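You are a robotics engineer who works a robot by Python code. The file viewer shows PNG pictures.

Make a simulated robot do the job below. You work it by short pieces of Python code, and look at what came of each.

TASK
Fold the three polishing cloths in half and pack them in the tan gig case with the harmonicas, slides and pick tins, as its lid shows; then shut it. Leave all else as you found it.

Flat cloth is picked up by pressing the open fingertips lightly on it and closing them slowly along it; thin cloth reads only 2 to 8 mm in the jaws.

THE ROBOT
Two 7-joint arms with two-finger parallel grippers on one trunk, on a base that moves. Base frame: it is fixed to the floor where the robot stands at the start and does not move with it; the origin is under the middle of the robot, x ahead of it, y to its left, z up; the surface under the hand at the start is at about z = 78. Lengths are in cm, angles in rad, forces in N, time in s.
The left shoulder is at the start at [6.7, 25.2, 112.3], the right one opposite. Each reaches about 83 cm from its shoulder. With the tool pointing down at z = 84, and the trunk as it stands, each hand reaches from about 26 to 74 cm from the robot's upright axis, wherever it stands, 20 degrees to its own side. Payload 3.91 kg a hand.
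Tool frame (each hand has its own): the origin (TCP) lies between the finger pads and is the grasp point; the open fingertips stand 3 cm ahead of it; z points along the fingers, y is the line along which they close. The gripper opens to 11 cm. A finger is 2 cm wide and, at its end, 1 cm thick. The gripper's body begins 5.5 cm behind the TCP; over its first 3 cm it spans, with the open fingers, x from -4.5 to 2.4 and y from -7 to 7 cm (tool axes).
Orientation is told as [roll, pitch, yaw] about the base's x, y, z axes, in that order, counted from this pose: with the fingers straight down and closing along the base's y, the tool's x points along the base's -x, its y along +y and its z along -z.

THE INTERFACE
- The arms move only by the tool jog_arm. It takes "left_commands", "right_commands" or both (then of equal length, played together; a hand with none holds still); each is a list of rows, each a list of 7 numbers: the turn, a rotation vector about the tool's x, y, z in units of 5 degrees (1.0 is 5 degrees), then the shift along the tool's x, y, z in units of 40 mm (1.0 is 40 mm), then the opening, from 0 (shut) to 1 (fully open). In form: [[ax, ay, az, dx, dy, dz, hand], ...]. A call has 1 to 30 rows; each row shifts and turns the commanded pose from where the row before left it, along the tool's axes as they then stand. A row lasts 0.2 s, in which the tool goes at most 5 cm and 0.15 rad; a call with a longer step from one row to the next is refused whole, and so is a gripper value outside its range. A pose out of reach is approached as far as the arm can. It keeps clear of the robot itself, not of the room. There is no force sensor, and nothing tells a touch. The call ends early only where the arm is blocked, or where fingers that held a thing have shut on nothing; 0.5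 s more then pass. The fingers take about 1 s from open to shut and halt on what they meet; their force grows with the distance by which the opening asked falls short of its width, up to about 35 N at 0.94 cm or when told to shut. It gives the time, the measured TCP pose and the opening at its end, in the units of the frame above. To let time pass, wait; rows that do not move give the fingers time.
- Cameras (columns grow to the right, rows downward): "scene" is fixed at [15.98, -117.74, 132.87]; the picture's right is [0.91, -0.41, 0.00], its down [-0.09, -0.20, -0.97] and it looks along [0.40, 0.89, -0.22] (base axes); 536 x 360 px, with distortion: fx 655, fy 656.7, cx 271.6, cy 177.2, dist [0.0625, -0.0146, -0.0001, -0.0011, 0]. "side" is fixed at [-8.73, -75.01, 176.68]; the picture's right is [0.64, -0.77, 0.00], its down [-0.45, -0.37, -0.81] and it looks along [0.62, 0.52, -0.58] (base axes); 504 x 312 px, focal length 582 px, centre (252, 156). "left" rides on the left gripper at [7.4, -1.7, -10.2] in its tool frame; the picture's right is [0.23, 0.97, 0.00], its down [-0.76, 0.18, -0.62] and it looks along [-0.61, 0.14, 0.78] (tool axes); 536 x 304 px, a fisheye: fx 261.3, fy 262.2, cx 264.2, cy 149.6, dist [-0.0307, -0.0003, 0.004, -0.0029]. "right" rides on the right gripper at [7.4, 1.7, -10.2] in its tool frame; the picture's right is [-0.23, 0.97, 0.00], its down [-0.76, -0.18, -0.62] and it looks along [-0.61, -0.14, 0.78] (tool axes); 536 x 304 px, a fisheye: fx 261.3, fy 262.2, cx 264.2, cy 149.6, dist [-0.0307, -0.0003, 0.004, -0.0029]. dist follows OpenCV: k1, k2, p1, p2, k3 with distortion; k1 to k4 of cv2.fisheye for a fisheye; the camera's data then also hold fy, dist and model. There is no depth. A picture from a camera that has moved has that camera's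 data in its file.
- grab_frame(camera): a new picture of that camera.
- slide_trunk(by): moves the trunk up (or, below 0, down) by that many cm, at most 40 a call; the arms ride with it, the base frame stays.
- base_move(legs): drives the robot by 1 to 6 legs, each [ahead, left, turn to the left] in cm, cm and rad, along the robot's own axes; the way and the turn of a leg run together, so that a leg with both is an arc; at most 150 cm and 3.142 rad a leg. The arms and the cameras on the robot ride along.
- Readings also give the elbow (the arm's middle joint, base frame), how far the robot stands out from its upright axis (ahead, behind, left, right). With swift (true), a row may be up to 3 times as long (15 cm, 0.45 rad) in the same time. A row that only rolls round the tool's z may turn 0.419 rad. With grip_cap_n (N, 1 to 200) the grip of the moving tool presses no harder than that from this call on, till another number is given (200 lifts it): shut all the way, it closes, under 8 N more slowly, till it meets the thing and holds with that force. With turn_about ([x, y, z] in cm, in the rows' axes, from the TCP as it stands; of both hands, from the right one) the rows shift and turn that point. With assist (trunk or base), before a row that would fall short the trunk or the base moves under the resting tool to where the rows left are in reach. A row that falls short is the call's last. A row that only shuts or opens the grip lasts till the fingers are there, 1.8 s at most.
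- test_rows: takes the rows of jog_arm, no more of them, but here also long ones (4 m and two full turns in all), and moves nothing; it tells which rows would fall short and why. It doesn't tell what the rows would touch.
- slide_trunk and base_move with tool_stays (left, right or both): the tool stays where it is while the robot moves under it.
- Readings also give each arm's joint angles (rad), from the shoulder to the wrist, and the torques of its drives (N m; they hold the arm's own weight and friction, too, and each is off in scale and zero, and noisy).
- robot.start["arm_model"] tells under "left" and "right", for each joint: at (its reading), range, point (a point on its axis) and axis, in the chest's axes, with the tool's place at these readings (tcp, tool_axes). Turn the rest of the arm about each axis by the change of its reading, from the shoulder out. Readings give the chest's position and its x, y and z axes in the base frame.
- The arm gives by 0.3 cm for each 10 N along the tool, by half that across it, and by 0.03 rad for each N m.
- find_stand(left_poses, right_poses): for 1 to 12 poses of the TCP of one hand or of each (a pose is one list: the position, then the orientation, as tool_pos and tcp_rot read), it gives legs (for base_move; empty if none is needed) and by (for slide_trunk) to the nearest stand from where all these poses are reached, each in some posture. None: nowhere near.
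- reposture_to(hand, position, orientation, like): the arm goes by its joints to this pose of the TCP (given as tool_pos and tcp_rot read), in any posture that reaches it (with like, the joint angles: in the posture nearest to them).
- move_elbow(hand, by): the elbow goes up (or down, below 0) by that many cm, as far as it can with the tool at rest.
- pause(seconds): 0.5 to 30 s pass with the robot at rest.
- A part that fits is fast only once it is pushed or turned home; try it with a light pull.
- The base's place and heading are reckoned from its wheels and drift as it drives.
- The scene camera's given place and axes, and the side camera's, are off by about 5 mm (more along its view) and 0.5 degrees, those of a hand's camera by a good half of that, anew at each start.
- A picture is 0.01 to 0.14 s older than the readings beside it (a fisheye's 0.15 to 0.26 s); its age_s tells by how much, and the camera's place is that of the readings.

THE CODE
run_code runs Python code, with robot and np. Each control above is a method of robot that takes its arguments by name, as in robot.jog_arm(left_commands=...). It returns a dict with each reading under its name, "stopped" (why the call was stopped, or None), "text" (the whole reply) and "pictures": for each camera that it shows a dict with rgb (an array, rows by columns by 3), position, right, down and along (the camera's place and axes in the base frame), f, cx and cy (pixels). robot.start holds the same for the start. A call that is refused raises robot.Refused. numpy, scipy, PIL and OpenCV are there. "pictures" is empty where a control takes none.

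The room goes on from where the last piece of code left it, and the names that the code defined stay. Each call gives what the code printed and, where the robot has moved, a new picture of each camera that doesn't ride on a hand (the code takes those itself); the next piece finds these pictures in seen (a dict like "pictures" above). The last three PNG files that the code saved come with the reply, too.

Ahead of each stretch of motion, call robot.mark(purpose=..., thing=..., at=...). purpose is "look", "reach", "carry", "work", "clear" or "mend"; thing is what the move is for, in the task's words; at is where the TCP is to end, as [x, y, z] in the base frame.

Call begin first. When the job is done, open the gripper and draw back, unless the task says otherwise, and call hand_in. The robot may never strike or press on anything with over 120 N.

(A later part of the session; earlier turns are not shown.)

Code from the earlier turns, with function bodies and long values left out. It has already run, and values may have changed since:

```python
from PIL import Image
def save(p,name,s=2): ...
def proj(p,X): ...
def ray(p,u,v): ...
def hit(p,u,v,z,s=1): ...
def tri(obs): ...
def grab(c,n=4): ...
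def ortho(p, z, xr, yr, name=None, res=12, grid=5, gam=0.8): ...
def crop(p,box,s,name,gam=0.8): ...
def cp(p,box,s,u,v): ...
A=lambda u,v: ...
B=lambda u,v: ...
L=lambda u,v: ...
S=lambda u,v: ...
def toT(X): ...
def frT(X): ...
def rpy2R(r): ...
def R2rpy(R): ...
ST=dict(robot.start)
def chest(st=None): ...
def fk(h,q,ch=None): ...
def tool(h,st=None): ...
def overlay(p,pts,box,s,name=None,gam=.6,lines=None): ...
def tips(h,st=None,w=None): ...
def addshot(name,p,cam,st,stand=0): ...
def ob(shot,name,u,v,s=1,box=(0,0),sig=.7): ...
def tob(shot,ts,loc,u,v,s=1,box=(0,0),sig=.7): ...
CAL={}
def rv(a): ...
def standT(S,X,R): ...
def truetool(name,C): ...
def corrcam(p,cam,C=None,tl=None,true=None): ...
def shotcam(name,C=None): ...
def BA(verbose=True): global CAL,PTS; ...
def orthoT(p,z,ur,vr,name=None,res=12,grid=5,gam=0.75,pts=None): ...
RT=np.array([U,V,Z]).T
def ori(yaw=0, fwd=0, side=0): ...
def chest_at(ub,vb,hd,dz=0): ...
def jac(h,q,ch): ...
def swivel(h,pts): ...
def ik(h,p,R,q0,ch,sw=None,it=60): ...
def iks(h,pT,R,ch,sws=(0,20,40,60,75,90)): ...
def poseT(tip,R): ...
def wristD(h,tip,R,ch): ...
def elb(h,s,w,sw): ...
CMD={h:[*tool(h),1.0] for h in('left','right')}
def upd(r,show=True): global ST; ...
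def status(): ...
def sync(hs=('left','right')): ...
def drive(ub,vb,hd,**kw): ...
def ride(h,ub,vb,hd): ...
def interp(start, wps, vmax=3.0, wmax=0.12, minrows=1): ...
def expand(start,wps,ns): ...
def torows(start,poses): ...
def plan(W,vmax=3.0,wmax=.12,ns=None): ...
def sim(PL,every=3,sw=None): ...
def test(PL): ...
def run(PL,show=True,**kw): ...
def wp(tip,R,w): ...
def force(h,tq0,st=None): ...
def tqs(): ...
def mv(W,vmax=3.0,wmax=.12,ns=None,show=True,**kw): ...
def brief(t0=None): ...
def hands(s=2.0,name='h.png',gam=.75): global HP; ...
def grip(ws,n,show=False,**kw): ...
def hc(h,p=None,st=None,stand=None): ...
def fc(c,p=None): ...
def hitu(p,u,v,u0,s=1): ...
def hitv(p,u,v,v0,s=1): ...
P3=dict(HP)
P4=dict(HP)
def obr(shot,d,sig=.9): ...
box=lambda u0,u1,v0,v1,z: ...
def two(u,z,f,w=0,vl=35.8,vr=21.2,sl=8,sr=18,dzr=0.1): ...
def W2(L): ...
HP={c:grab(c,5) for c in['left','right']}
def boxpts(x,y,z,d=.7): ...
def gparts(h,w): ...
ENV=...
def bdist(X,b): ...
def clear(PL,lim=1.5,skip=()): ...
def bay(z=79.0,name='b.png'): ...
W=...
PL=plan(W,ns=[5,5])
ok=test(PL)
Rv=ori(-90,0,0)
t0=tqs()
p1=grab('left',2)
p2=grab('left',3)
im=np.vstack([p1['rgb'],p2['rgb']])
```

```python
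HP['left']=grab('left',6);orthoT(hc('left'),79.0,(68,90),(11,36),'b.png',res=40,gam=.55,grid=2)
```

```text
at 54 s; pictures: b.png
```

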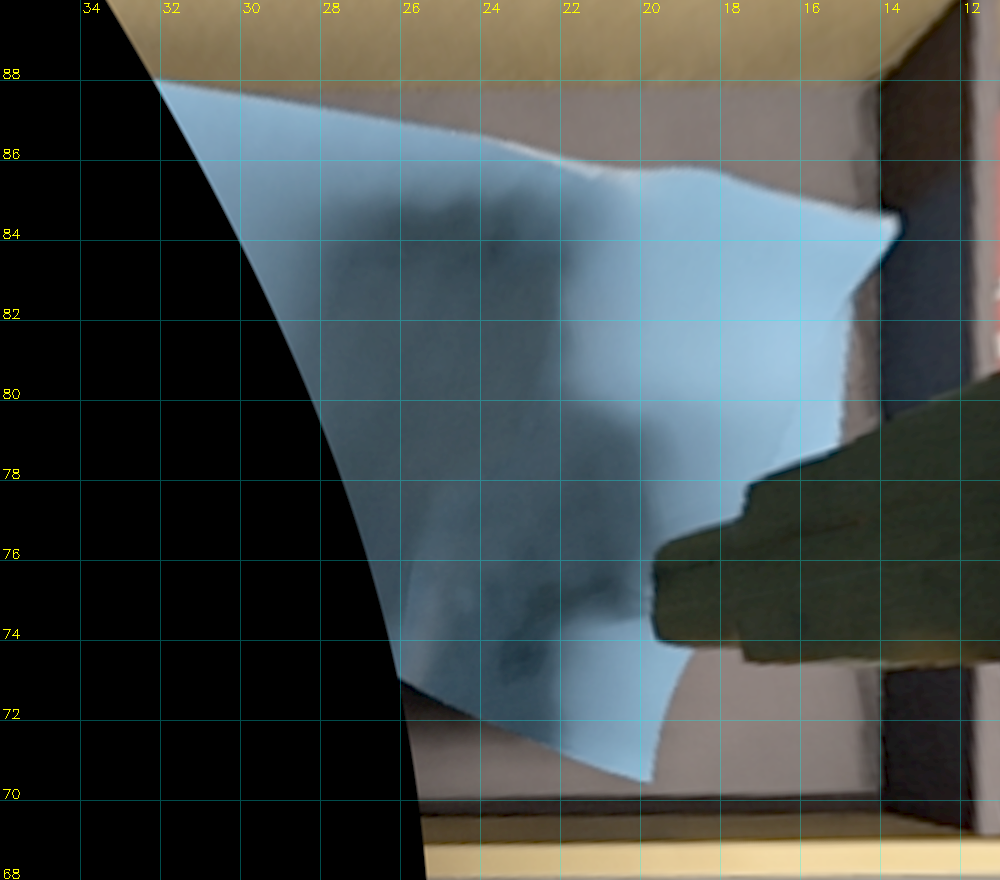

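```python
robot.mark(purpose='mend',thing='blue polishing cloth',at=poseT([74.8,17.1,78.9],Rv).tolist())
W={'left':[wp([72.05,20.9,81],Rv,0),wp([72.05,20.9,78.8],Rv,0),wp([73.2,18.2,78.8],Rv,0),wp([74.9,17.1,78.88],Rv,0)]}
PL=plan(W,ns=[3,3,4,3]);clear(PL,1.0)
run(PL,False);brief(t0)
mv({'left':[wp([74.7,17.4,81],Rv,0),wp([71,22,88],Rv,4.5)]},ns=[2,4],show=False)
HP['left']=grab('left',6);orthoT(hc('left'),79.0,(68,90),(11,36),'b.png',res=40,gam=.55,grid=2)
crop(grab('scene',6),(265,220,385,310),10,'a.png',.55)
```

```text
near ('left', 'finger', 'floor') (-0.05, 5)
  near ('left', 'finger', 'front') (0.55, 5)
  near ('left', 'finger', 'table') (0.65, 9)
  left tip [74.93 17.08 78.97] err [ 0.04 -0.03  0.09] w 0.0 elbow [ 46.  26. 107.] F [-2.8  1.4  3.8]
  right tip [66.01 -5.99 92.92] err [-0.01 -0.   -0.08] w 4.6 elbow [ 72. -40. 119.] F [-0.   0.3 -0.3]
at 59 s; pictures: scene, side, b.png, a.png
```

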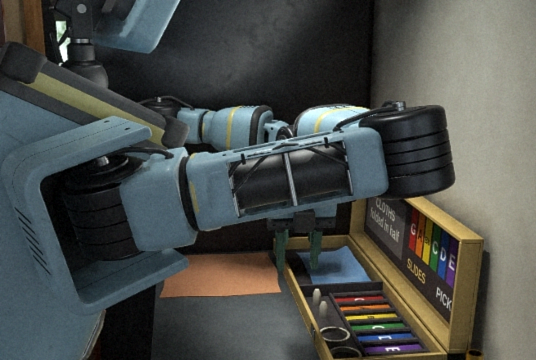

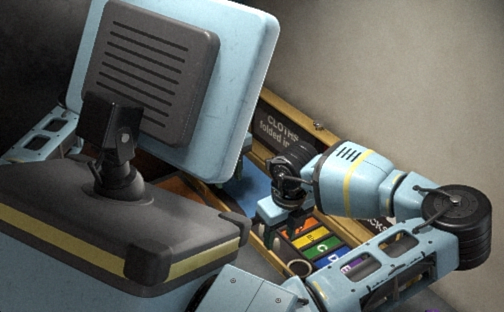

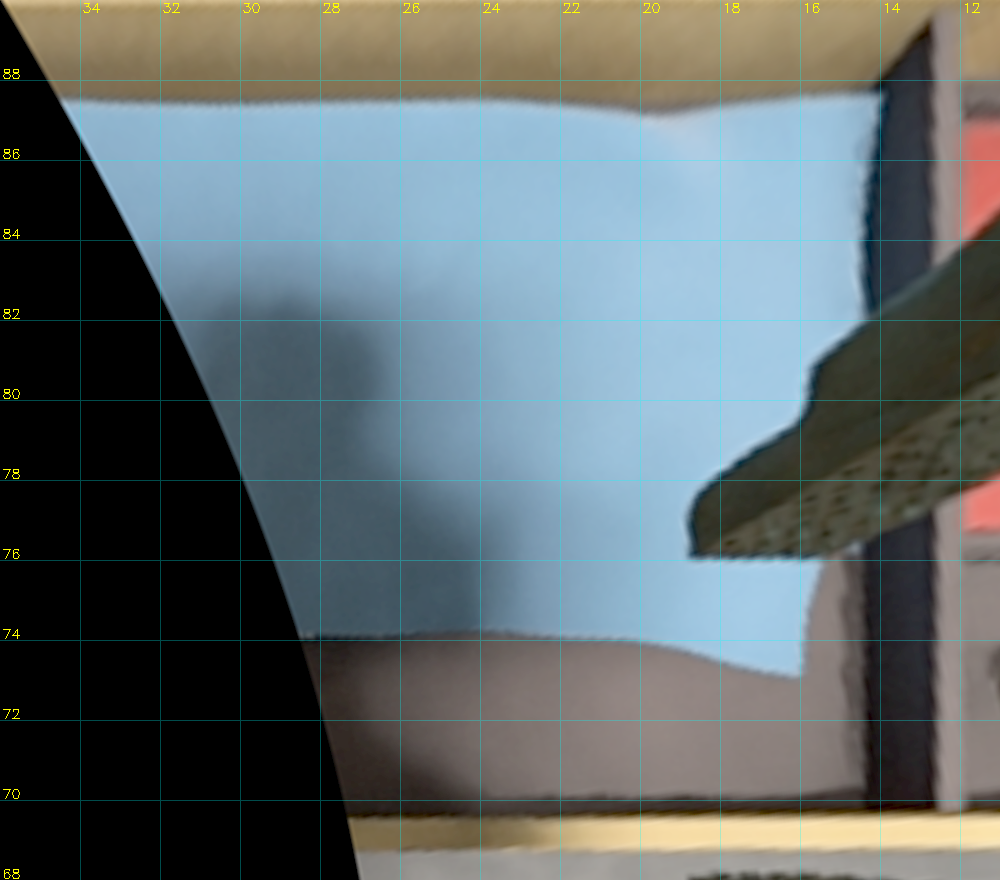

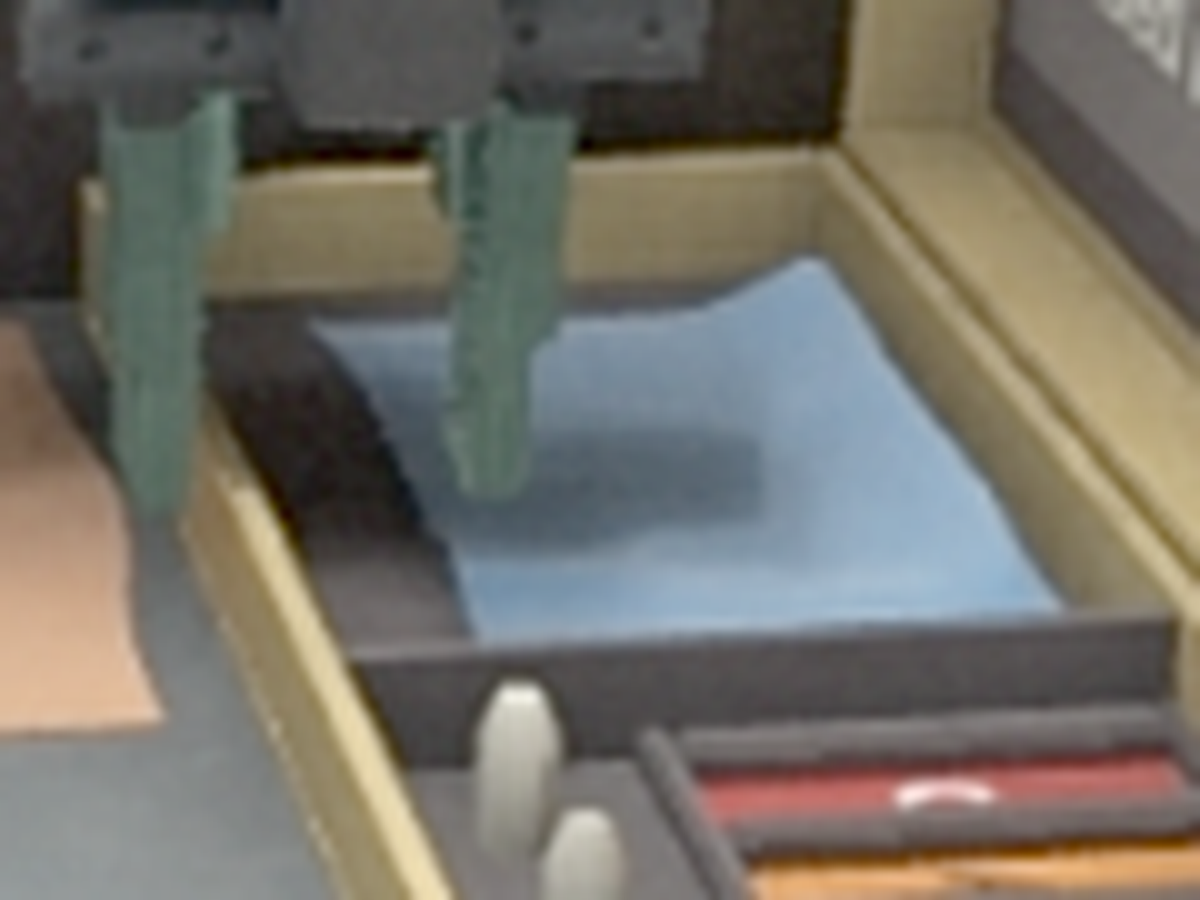

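```python
robot.mark(purpose='reach',thing='cream polishing cloth',at=poseT([54.5,-35,87],ori(-90,0,5)).tolist())
drive(10.5,-15.7,25.4);STAND=3
RL=ori(-90,0,7);RR=ori(-90,0,5)
W={'left':[wp([56,0,91],ori(-90,0,4),5),wp([54.8,-17,87],RL,5)],'right':[wp([54.5,-22,92],ori(-90,0,7),5),wp([54.5,-35,87],RR,5)]}
PL=plan(W,vmax=3.5);clear(PL);sim(PL,4);ok=test(PL)
if ok: run(PL)
hands(gam=.7)
a=orthoT(hc('left'),78.3,(38,72),(-45,-8),res=18);b=orthoT(hc('right'),78.3,(38,72),(-45,-8),res=18)
Image.fromarray(np.hstack([a,b])).save('b.png')
```

```text
t 60.6 base [ 10.01 -16.31] 25.2 chest [ 14.51 -14.17 113.49] out [66.0, 30.0, 42.0, 50.0]
  left tcp [58.91 21.55 91.06] tip [58.91 21.55 88.06] err [0. 0. 0.] 0.0 w 4.49 elbow [ 30.   32.  112.1] sw 3 
     q [2.049, 0.391, -1.641, 1.276, 1.585, -1.503, -1.131] tq [19.91, 0.79, 7.63, 0.44, -0.08, 0.19, 0.07]
  right tcp [53.87 -6.95 95.96] tip [53.88 -6.42 93.01] err [0. 0. 0.] 0.0 w 4.6 elbow [ 59.6 -40.3 119.1] sw 12 
     q [2.311, 0.644, -1.796, 2.087, -1.48, 1.243, 0.291] tq [15.53, -0.77, 6.66, -0.2, -0.1, -0.1, -0.03]
hand-hand min 2.5
left 0 tcp [58. 18. 91.] elbow [ 31.  31. 112.] wrist [ 58.  18. 110.] [ 2.06  0.36 -1.64  1.34  1.58 -1.51 -1.04] 
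left 4 tcp [57.  6. 93.] elbow [ 34.  26. 114.] wrist [ 57.   5. 112.] [ 2.1   0.17 -1.64  1.46  1.58 -1.55 -0.72] 
left 8 tcp [56. -6. 93.] elbow [ 38.  18. 114.] wrist [ 56.  -8. 112.] [ 2.09 -0.11 -1.65  1.39  1.58 -1.57 -0.52] 
left 12 tcp [ 55. -17.  90.] elbow [ 39.   8. 111.] wrist [ 56. -18. 109.] [ 2.01 -0.4  -1.65  1.12  1.51 -1.61 -0.45] ERR 2.3
right 0 tcp [54. -9. 96.] elbow [ 59. -42. 119.] wrist [ 54. -12. 115.] [ 2.32  0.71 -1.81  2.14 -1.48  1.25  0.28] 
right 4 tcp [ 54. -18.  95.] elbow [ 56. -51. 118.] wrist [ 54. -21. 114.] [ 2.35  0.98 -1.85  2.3  -1.5   1.3   0.17] 
right 8 tcp [ 54. -27.  93.] elbow [ 51. -59. 115.] wrist [ 54. -29. 112.] [ 2.35  1.28 -1.91  2.41 -1.55  1.36 -0.02] 
right 12 tcp [ 54. -35.  90.] elbow [ 43. -65. 112.] wrist [ 54. -37. 109.] [ 2.32  1.6  -1.98  2.44 -1.66  1.4  -0.29] 
left hand would fall short: row 12, 13 (row 12: the arm would meet the robot's body; short by 2.9 cm and 0.017 rad; no clear posture reaches the last pose from here; it does with the base 0.0 cm ahead and -20.0 to the left; with assist the robot looks for a place from which the rows are in reach)
at 61 s; pictures: scene, side, h.png, b.png
```

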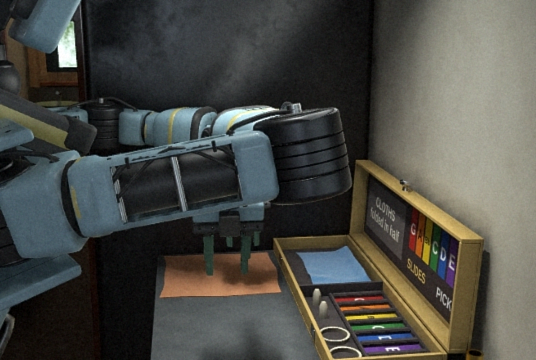

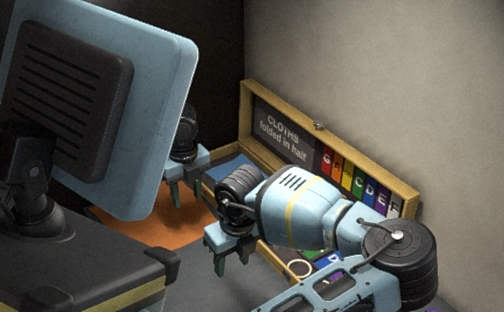

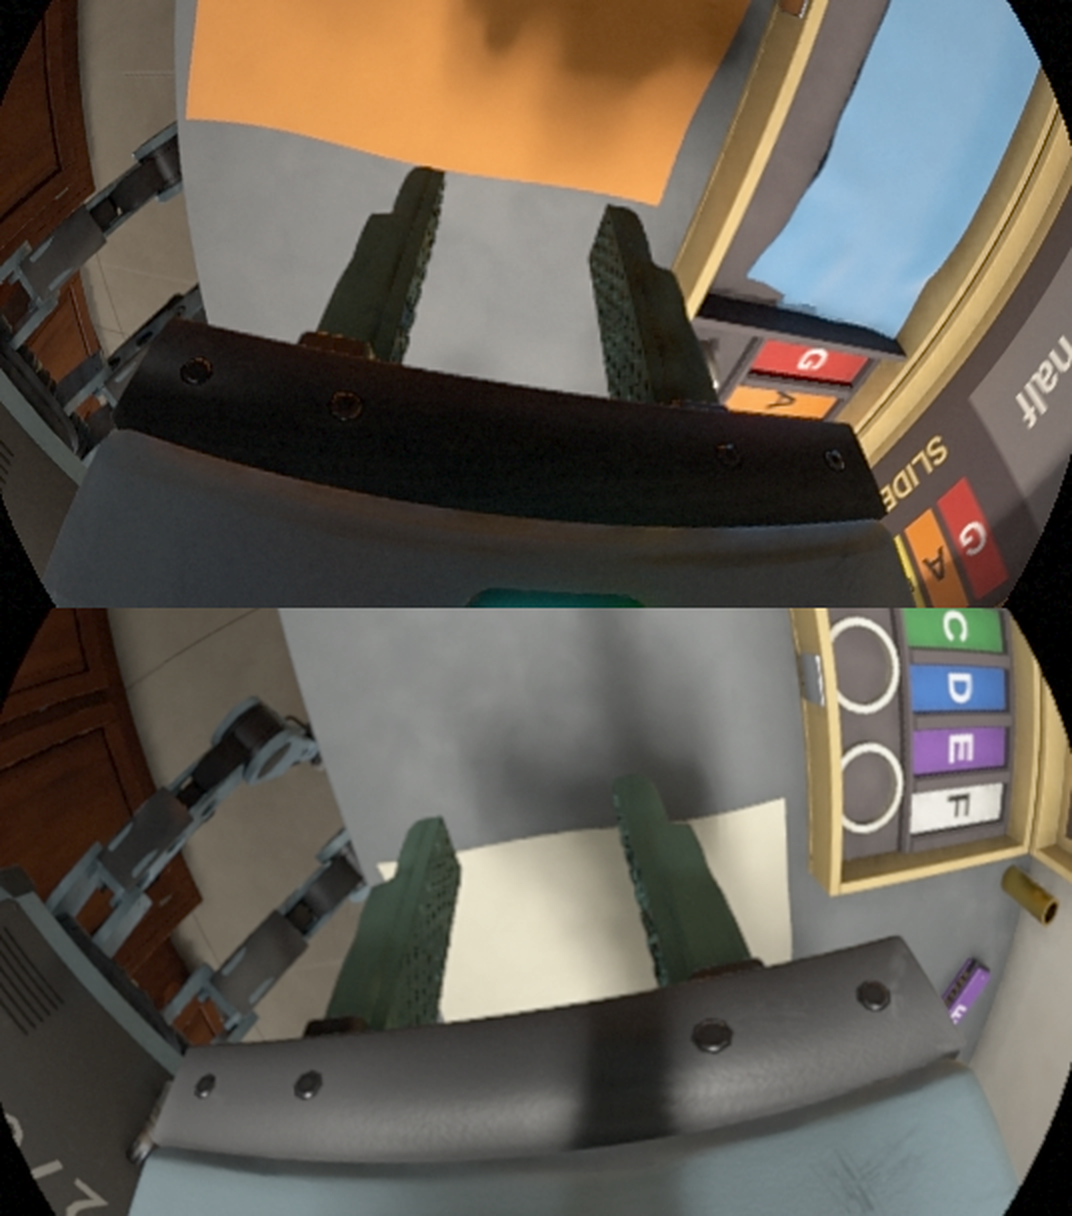

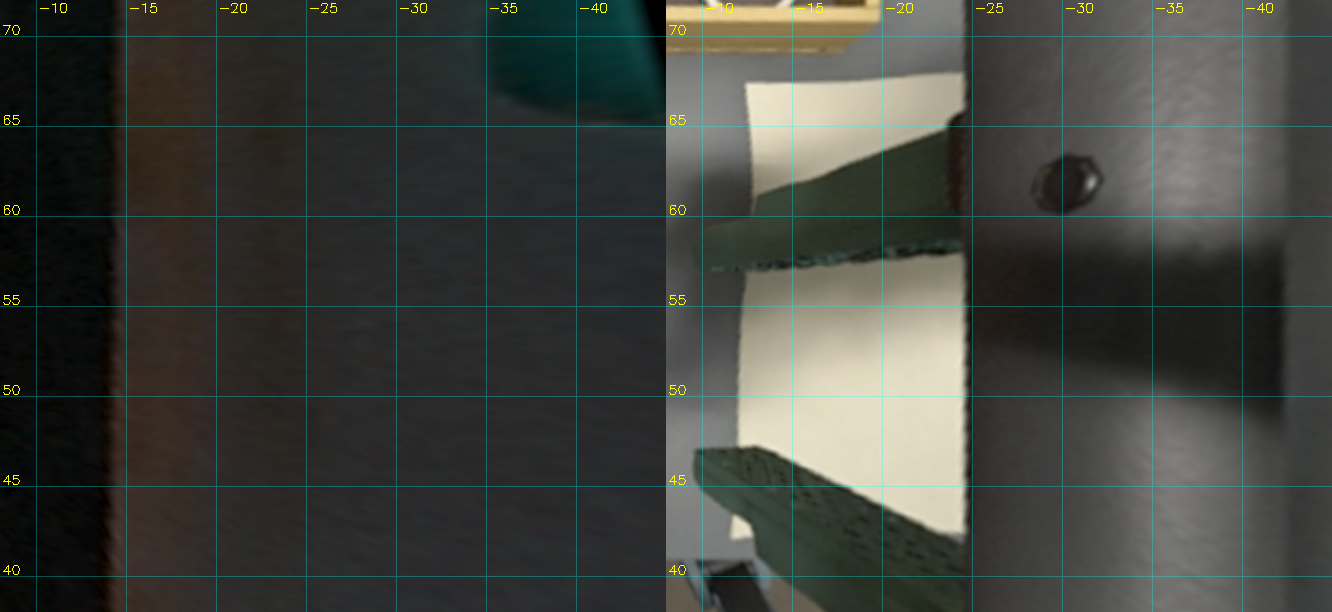

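```python
def tri2(obs):
    A_=np.zeros((2,2));b=np.zeros(2);L=[]
    for p,u,v,s in obs:
        d=(ray(p,(u+.5)/s-.5,(v+.5)/s-.5)@RT)[:2];d/=np.linalg.norm(d);c=(p['position']@RT)[:2];M=np.eye(2)-np.outer(d,d);w=1/np.linalg.norm(c-[93,46])**2;A_+=M*w;b+=M@c*w;L.append((M,c))
    X=np.linalg.solve(A_,b);return X.round(2),[round(float(np.linalg.norm(M@(X-c))),2) for M,c in L]
crop(P3['left'],(400,0,536,100),8,'a.png',.5);crop(P4['left'],(400,0,536,100),8,'b.png',.5)
Image.fromarray(np.vstack([np.array(Image.open('a.png')),np.array(Image.open('b.png'))])[:,:,:]).resize((816,1200)).save('a.png')
t=truetool('right0',CAL);pts=[t[0]+t[1]@np.array(x) for x in [(7.4,1.7,-10.2),(9.4,1.7,-10.2),(11.4,1.7,-10.2),(7.4,1.7,-13.2)]]
a=overlay(shotcam('side0'),pts,(100,175,170,235),9)
t=truetool('left1',CAL);pts=[t[0]+t[1]@np.array(x) for x in [(7.4,-1.7,-10.2),(9.4,-1.7,-10.2),(11.4,-1.7,-10.2),(7.4,-1.7,-13.2)]]
sc=fc('scene',grab('scene',4));t=tool('left');pts=[t[0]+t[1]@np.array(x) for x in [(7.4,-1.7,-10.2),(9.4,-1.7,-10.2),(11.4,-1.7,-10.2),(7.4,-1.7,-13.2)]]
t=tool('right');pts+=[t[0]+t[1]@np.array(x) for x in [(7.4,1.7,-10.2),(9.4,1.7,-10.2),(11.4,1.7,-10.2),(7.4,1.7,-13.2)]]
b=overlay(fc('side',grab('side',4)),pts,(155,115,255,235),6.3)
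Image.fromarray(np.vstack([a[:,:630],b[:,:630]])).save('b.png')
orthoT(fc('scene',grab('scene',6)),79.1,(68,90),(11,46),'c.png',res=30,gam=.6)
```

```text
at 61 s; pictures: a.png, b.png, c.png
```

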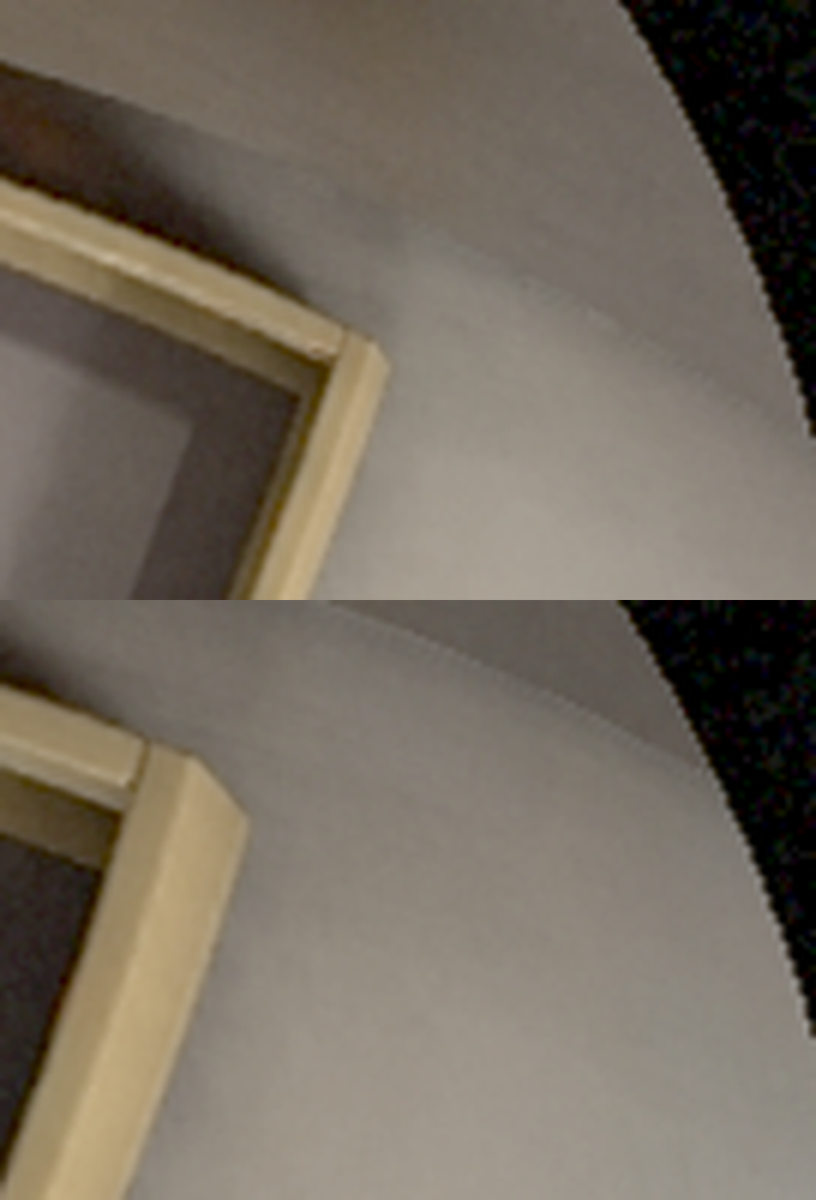

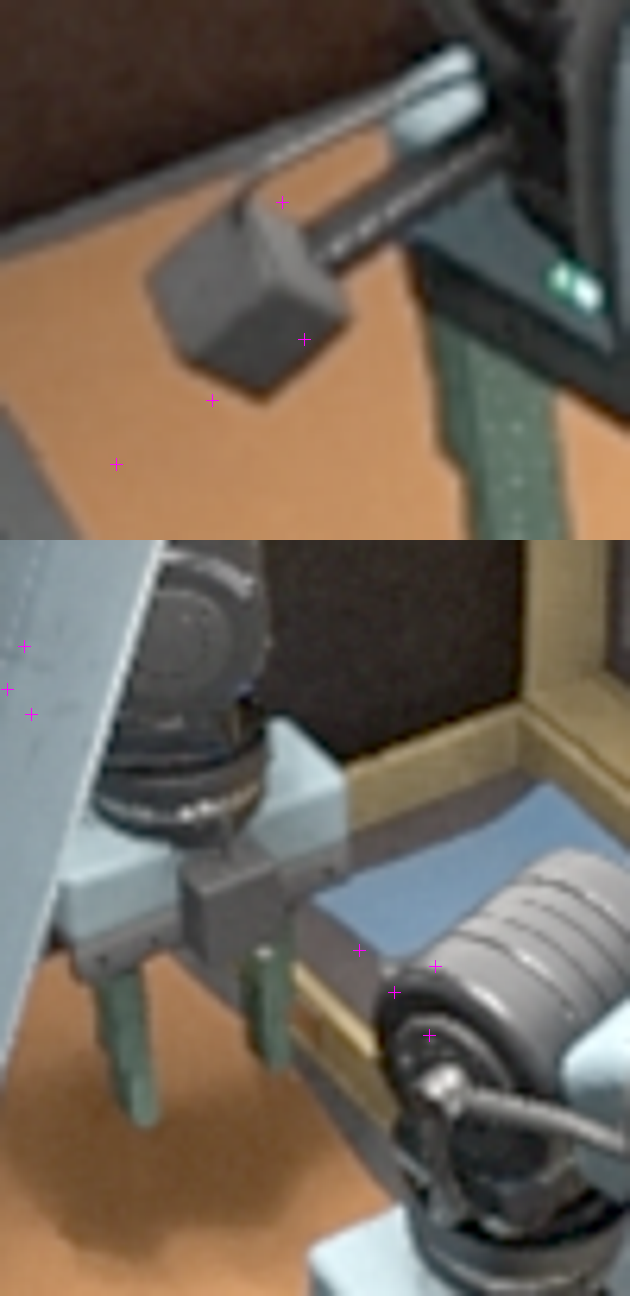

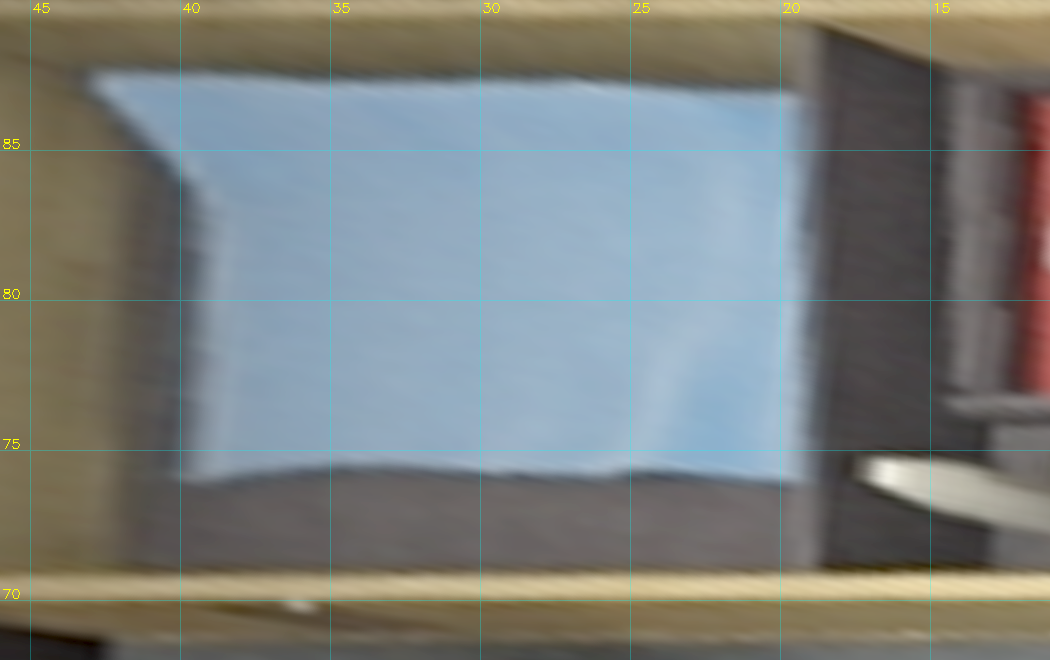

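```python
print(tri2([(shotcam('left3'),433.3,22.5,1),(shotcam('left3'),500,53.3,1),(shotcam('left4'),483.3,11.7,1),(shotcam('side0'),)+A(110,40)[1:]+(1,),(shotcam('scene0'),)+B(530,50)[1:]+(1,)]))
_g=gparts
def gparts(h,w):
    P=_g(h,w);s=-1 if h=='left' else 1;d=np.random.default_rng(1).normal(size=(200,3));P['cam']=d/np.linalg.norm(d,axis=1)[:,None]*2.0+[8.2,s*1.85,-11.2];return P
RL=ori(-90,0,11);RR=ori(-90,0,7)
W={'left':[wp([55.2,37.7,86],RL,5)],'right':[wp([55.0,20.7,86],RR,5)]}
PL=plan(W,vmax=3.2);clear(PL,3);sim(PL,3);ok=test(PL)
PLd=plan({'left':W['left']+[wp([55.2,37.7,78.2],RL,5)],'right':W['right']+[wp([55,20.7,78.2],RR,5)]});clear(PLd,3);sim(PLd,30)
```

```text
(array([93.05, 47.57]), [0.16, 0.11, 0.11, 0.24, 0.47])
hand-hand min 1.3
  near ('left', 'cam', 'wallL') (1.46, 8)
left 0 tcp [58. 23. 91.] elbow [ 29.  33. 112.] wrist [ 58.  23. 110.] [ 2.05  0.42 -1.65  1.28  1.57 -1.5  -1.15] 
left 3 tcp [57. 28. 90.] elbow [ 28.  34. 112.] wrist [ 57.  27. 109.] [ 2.06  0.49 -1.68  1.28  1.52 -1.49 -1.22] 
left 6 tcp [56. 34. 89.] elbow [ 26.  36. 112.] wrist [ 56.  31. 108.] [ 2.06  0.56 -1.71  1.26  1.47 -1.48 -1.29] 
left 8 tcp [55. 37. 89.] elbow [ 25.  37. 112.] wrist [ 55.  34. 108.] [ 2.06  0.6  -1.73  1.24  1.44 -1.46 -1.35] 
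right 0 tcp [54. -4. 95.] elbow [ 60. -37. 119.] wrist [ 54.  -7. 114.] [ 2.29  0.55 -1.8   2.   -1.48  1.23  0.3 ] 
right 3 tcp [54.  5. 93.] elbow [ 59. -28. 117.] wrist [ 54.   2. 112.] [ 2.22  0.27 -1.8   1.68 -1.47  1.23  0.26] 
right 6 tcp [55. 14. 91.] elbow [ 55. -19. 114.] wrist [ 55.  12. 109.] [ 2.13 -0.02 -1.79  1.24 -1.44  1.26  0.12] 
right 8 tcp [55. 20. 89.] elbow [ 50. -12. 112.] wrist [ 55.  18. 108.] [ 2.06 -0.27 -1.78  0.8  -1.41  1.3  -0.07] 
every row is in reach
hand-hand min 1.3
  near ('left', 'cam', 'wallL') (1.46, 9)
  near ('left', 'finger', 'table') (-0.14, 12)
  near ('right', 'finger', 'table') (-0.07, 12)
left 0 tcp [59. 23. 91.] elbow [ 29.  33. 112.] wrist [ 59.  23. 110.] [ 2.05  0.42 -1.65  1.28  1.57 -1.5  -1.15] 
left 12 tcp [55. 37. 81.] elbow [ 26.  36. 108.] wrist [ 55.  34. 100.] [ 1.93  0.56 -1.77  1.16  1.38 -1.33 -1.35] 
right 0 tcp [54. -4. 95.] elbow [ 60. -37. 119.] wrist [ 54.  -7. 114.] [ 2.29  0.56 -1.8   2.01 -1.48  1.23  0.3 ] 
right 12 tcp [55. 20. 81.] elbow [ 48. -11. 107.] wrist [ 55.  18. 100.] [ 1.91 -0.32 -1.85  0.68 -1.46  1.2  -0.12]
at 61 s; pictures: scene, side
```

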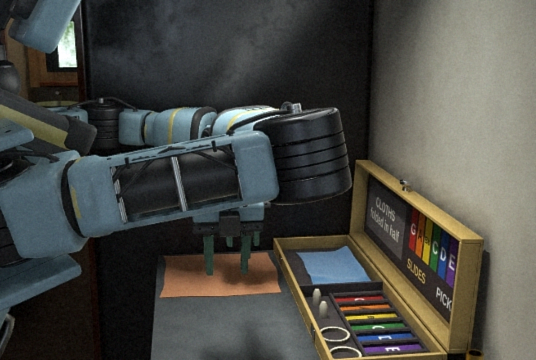

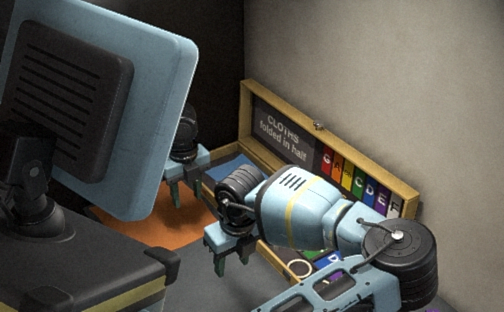

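```python
ENV['wallL']=((26.5,100),(47.2,60),(0,200))
RL=ori(-90,0,10);RR=ori(-90,0,9)
W={'left':[wp([55.2,38.0,84],RL,5)],'right':[wp([55.0,20.7,84],RR,5)]}
PL=plan(W,vmax=3.2);clear(PL,3);ok=test(PL)
if ok:
    robot.mark(purpose='reach',thing='orange polishing cloth',at=W['right'][-1][0].tolist())
    run(PL)
hands(gam=.7)
def tipsT(h):
    p,R=tool(h);t=standT(CAL.get('s_%s'%STAND,np.zeros(3)),p+CAL['arm_'+h],R);w=ST[h+'_gripper_width']
    return [toT(t[0]+t[1]@np.array([x,s*w/2,3])) for s in(-1,1) for x in(1,-1)]
def clothmap(vr,name='b.png'):
    pts=tipsT('left')+tipsT('right')
    a=orthoT(hc('left'),78.28,(38,72),vr,res=20,pts=pts,gam=.6);b=orthoT(hc('right'),78.28,(38,72),vr,res=20,pts=pts,gam=.6)
    Image.fromarray(np.hstack([a,b])).save(name)
clothmap((14,47))
```

```text
hand-hand min 2.2
  near ('left', 'cam', 'wallL') (1.59, 8)
every row is in reach
t 63.4 base [  9.97 -16.31] 25.2 chest [ 14.59 -14.15 113.41] out [69.0, 30.0, 48.0, 32.0]
  left tcp [55.27 37.48 86.91] tip [55.27 37.99 83.95] err [ 0.07  0.01 -0.04] 0.33 w 5.09 elbow [ 24.8  36.5 110.8] sw 7 
     q [2.014, 0.595, -1.716, 1.206, 1.429, -1.431, -1.375] tq [19.91, 0.67, 6.7, 0.03, -0.2, 0.04, 0.11]
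  right tcp [55.01 20.22 86.91] tip [55.   20.68 83.95] err [ 0.01 -0.02 -0.05] 0.19 w 4.9 elbow [ 50.9 -12.9 110.6] sw 9 
     q [2.018, -0.243, -1.775, 0.852, -1.461, 1.243, -0.044] tq [19.75, -0.64, 5.01, 0.38, 0.04, -0.17, -0.04]
at 63 s; pictures: scene, side, h.png, b.png
```

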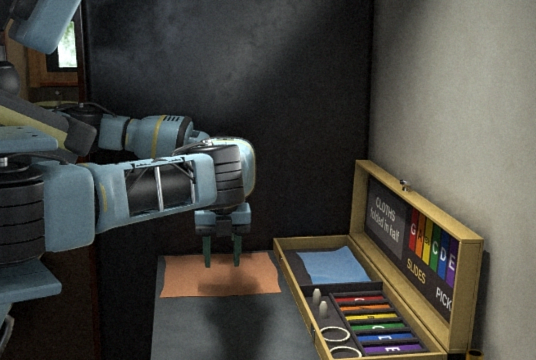

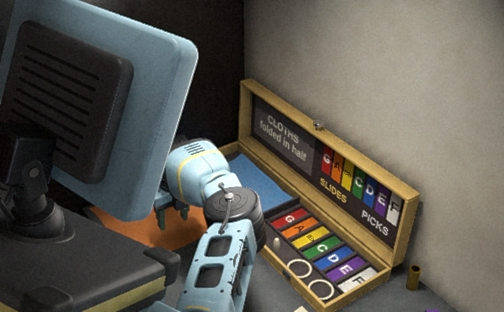

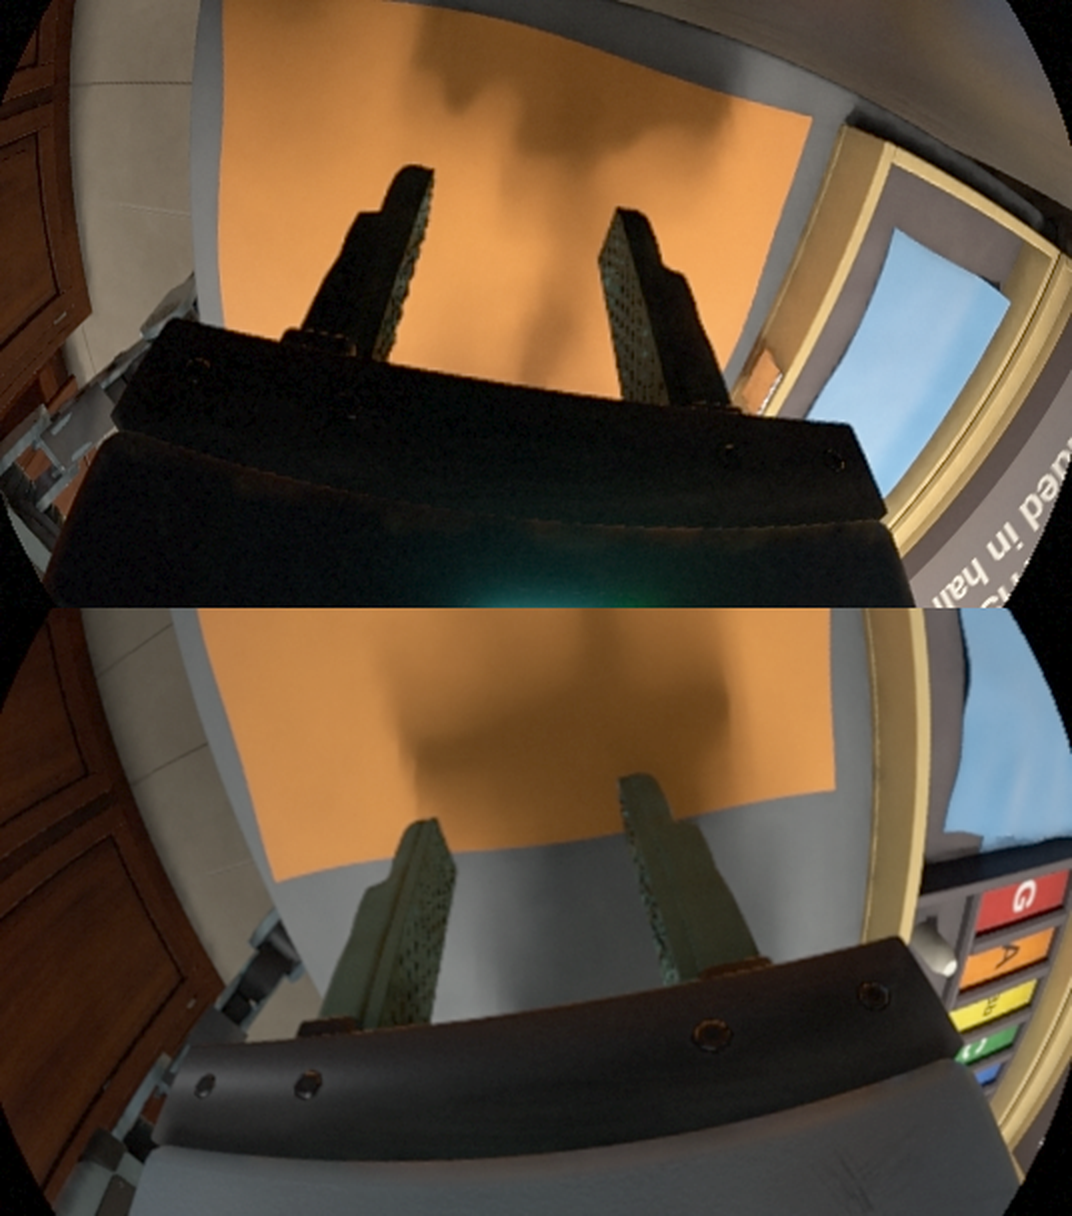

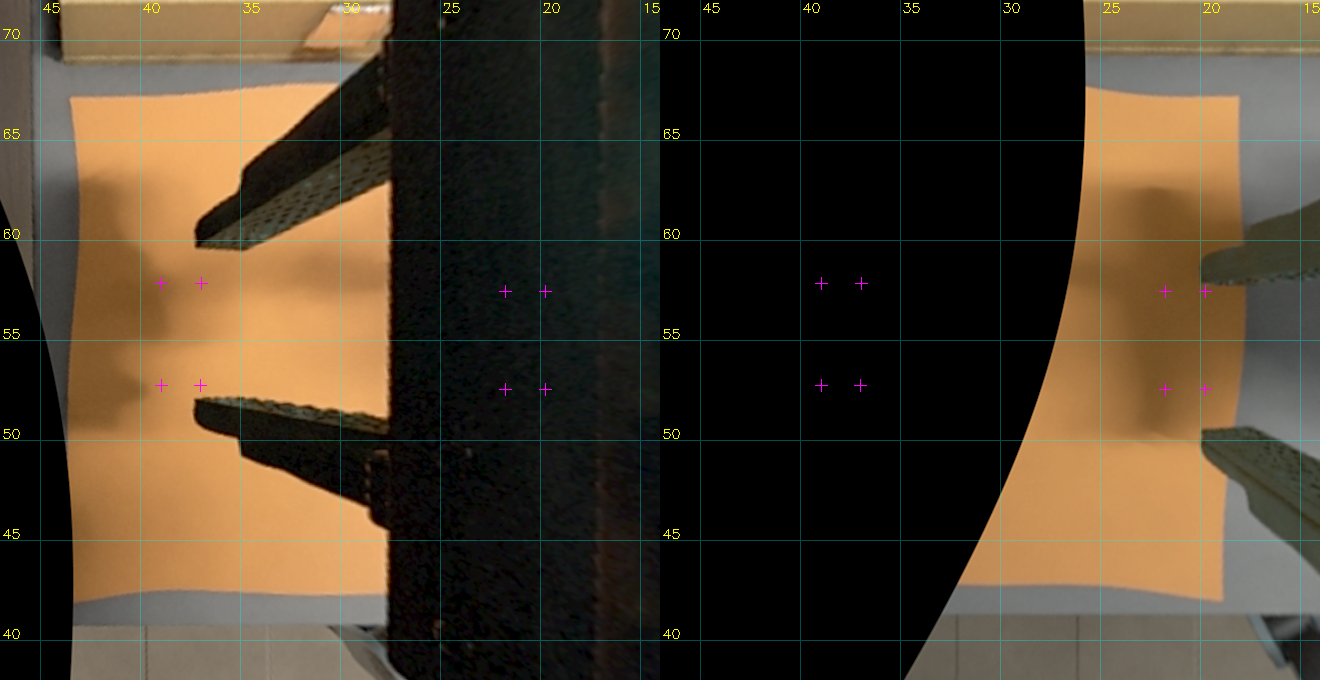

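```python
robot.mark(purpose='reach',thing='orange polishing cloth',at=poseT([54.75,20.9,78.1],RR).tolist())
mv({'left':[wp([54.85,38,79.6],RL,5),wp([54.85,38,78.08],RL,5)],'right':[wp([54.75,20.9,79.6],RR,5),wp([54.75,20.9,78.03],RR,5)]},ns=[3,3],show=False);brief()
e=[toT(tool(h)[0]-CMD[h][0])[2] for h in('left','right')]
if min(e)>.22:
    robot.mark(purpose='work',thing='orange polishing cloth',at=CMD['right'][0].tolist())
    grip({'left':0,'right':0},10);brief()
hands(gam=.7);clothmap((14,47));crop(grab('scene',4),(150,230,300,320),8,'a.png',.6)
```

```text
left tip [54.84 37.97 78.45] err [-0.02 -0.02  0.38] w 4.85 elbow [ 25.  36. 108.] F 
  right tip [54.78 20.87 78.5 ] err [ 0.02 -0.03  0.47] w 4.9 elbow [ 49. -12. 107.] F 
  left tip [54.9  37.96 78.45] err [ 0.05 -0.06  0.37] w 0.22 elbow [ 25.  36. 108.] F 
  right tip [54.87 20.96 78.48] err [0.11 0.06 0.45] w 0.61 elbow [ 49. -12. 107.] F
at 74 s; pictures: scene, side, h.png, b.png, a.png
```

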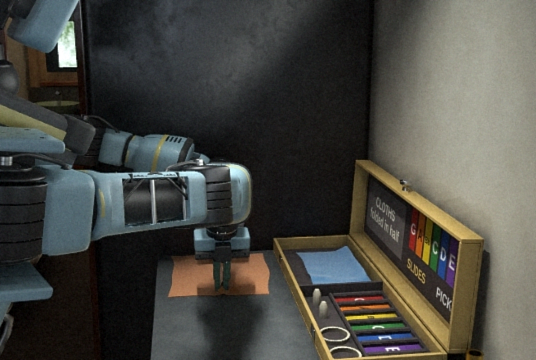

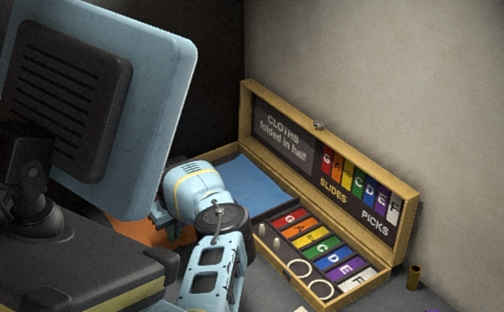

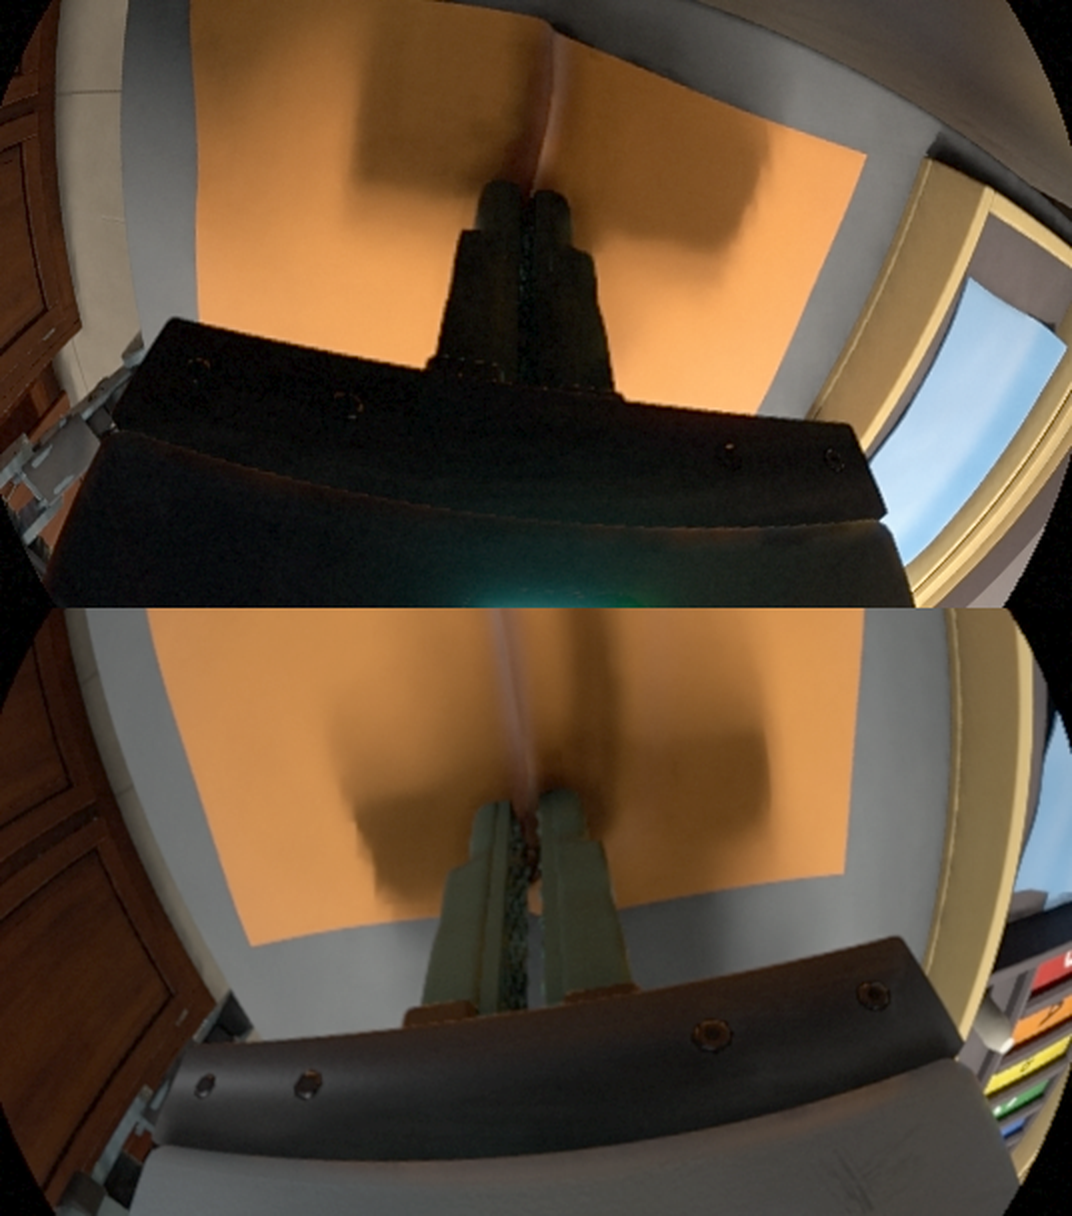

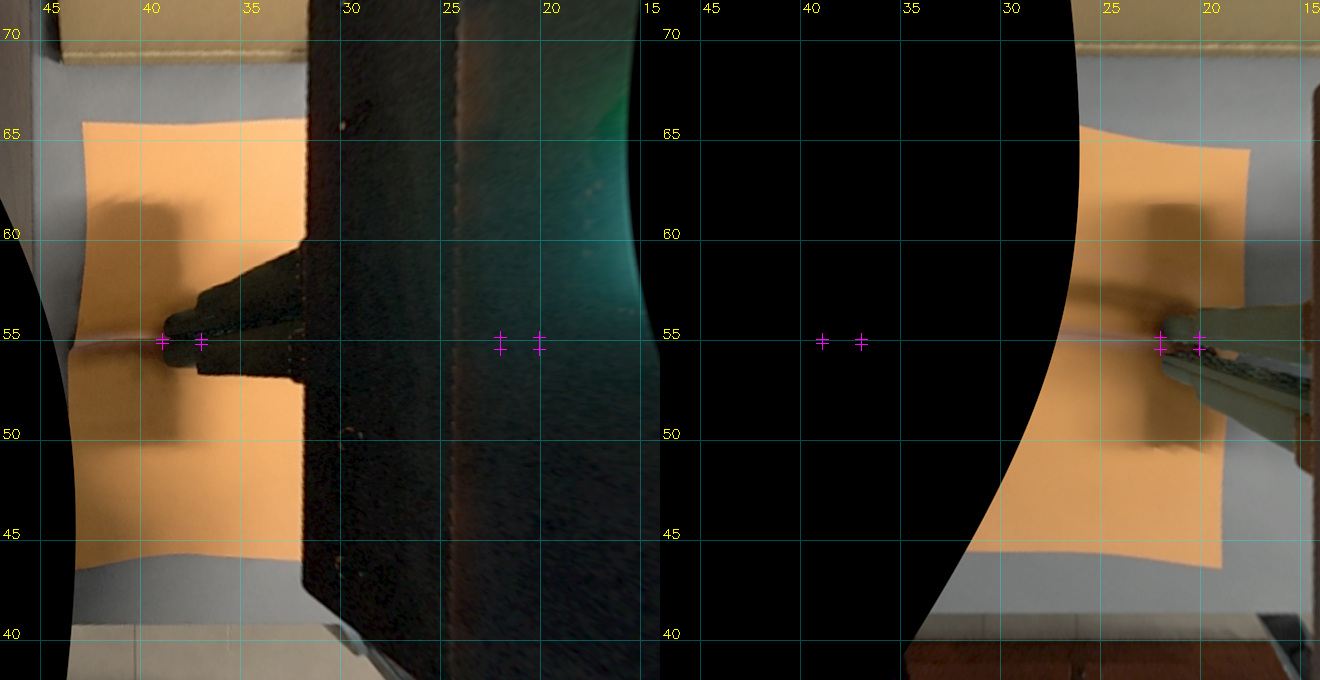

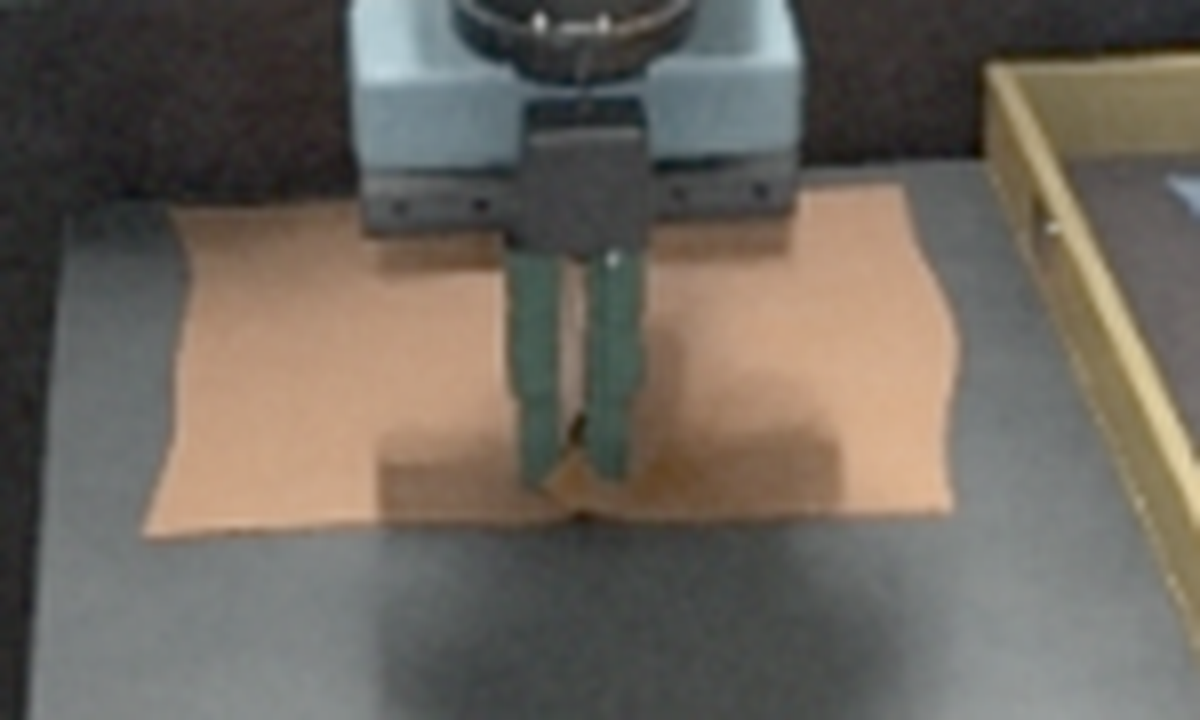

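```python
W={'left':[wp([54.85,38,80.5],RL,0),wp([55.5,36.6,93],RL,0)],'right':[wp([54.75,20.9,80.45],RR,0),wp([55.4,19.5,92.95],RR,0)]}
PL=plan(W,ns=[3,7]);sim({'left':PL['left']},5);ok=test(PL)
robot.mark(purpose='work',thing='orange polishing cloth',at=W['right'][-1][0].tolist())
if ok: run(PL,False);brief()
hands(gam=.7);crop(grab('scene',4),(175,200,275,300),10,'a.png',.6);crop(grab('side',4),(130,170,250,280),9,'b.png',.6)
```

```text
left 0 tcp [55. 37. 82.] elbow [ 25.  36. 108.] wrist [ 55.  34. 101.] [ 1.93  0.58 -1.74  1.17  1.39 -1.34 -1.37] 
left 5 tcp [55. 37. 89.] elbow [ 25.  36. 112.] wrist [ 55.  34. 108.] [ 2.04  0.6  -1.71  1.24  1.44 -1.46 -1.36] 
left 9 tcp [56. 36. 96.] elbow [ 25.  36. 115.] wrist [ 56.  33. 115.] [ 2.15  0.59 -1.68  1.25  1.49 -1.58 -1.36] 
every row is in reach
  left tip [55.49 36.51 93.  ] err [ 0.   -0.09  0.01] w 0.22 elbow [ 25.  36. 115.] F 
  right tip [55.41 19.48 92.93] err [ 0.01 -0.03 -0.02] w 0.23 elbow [ 52. -15. 116.] F
at 78 s; pictures: scene, side, h.png, a.png, b.png
```

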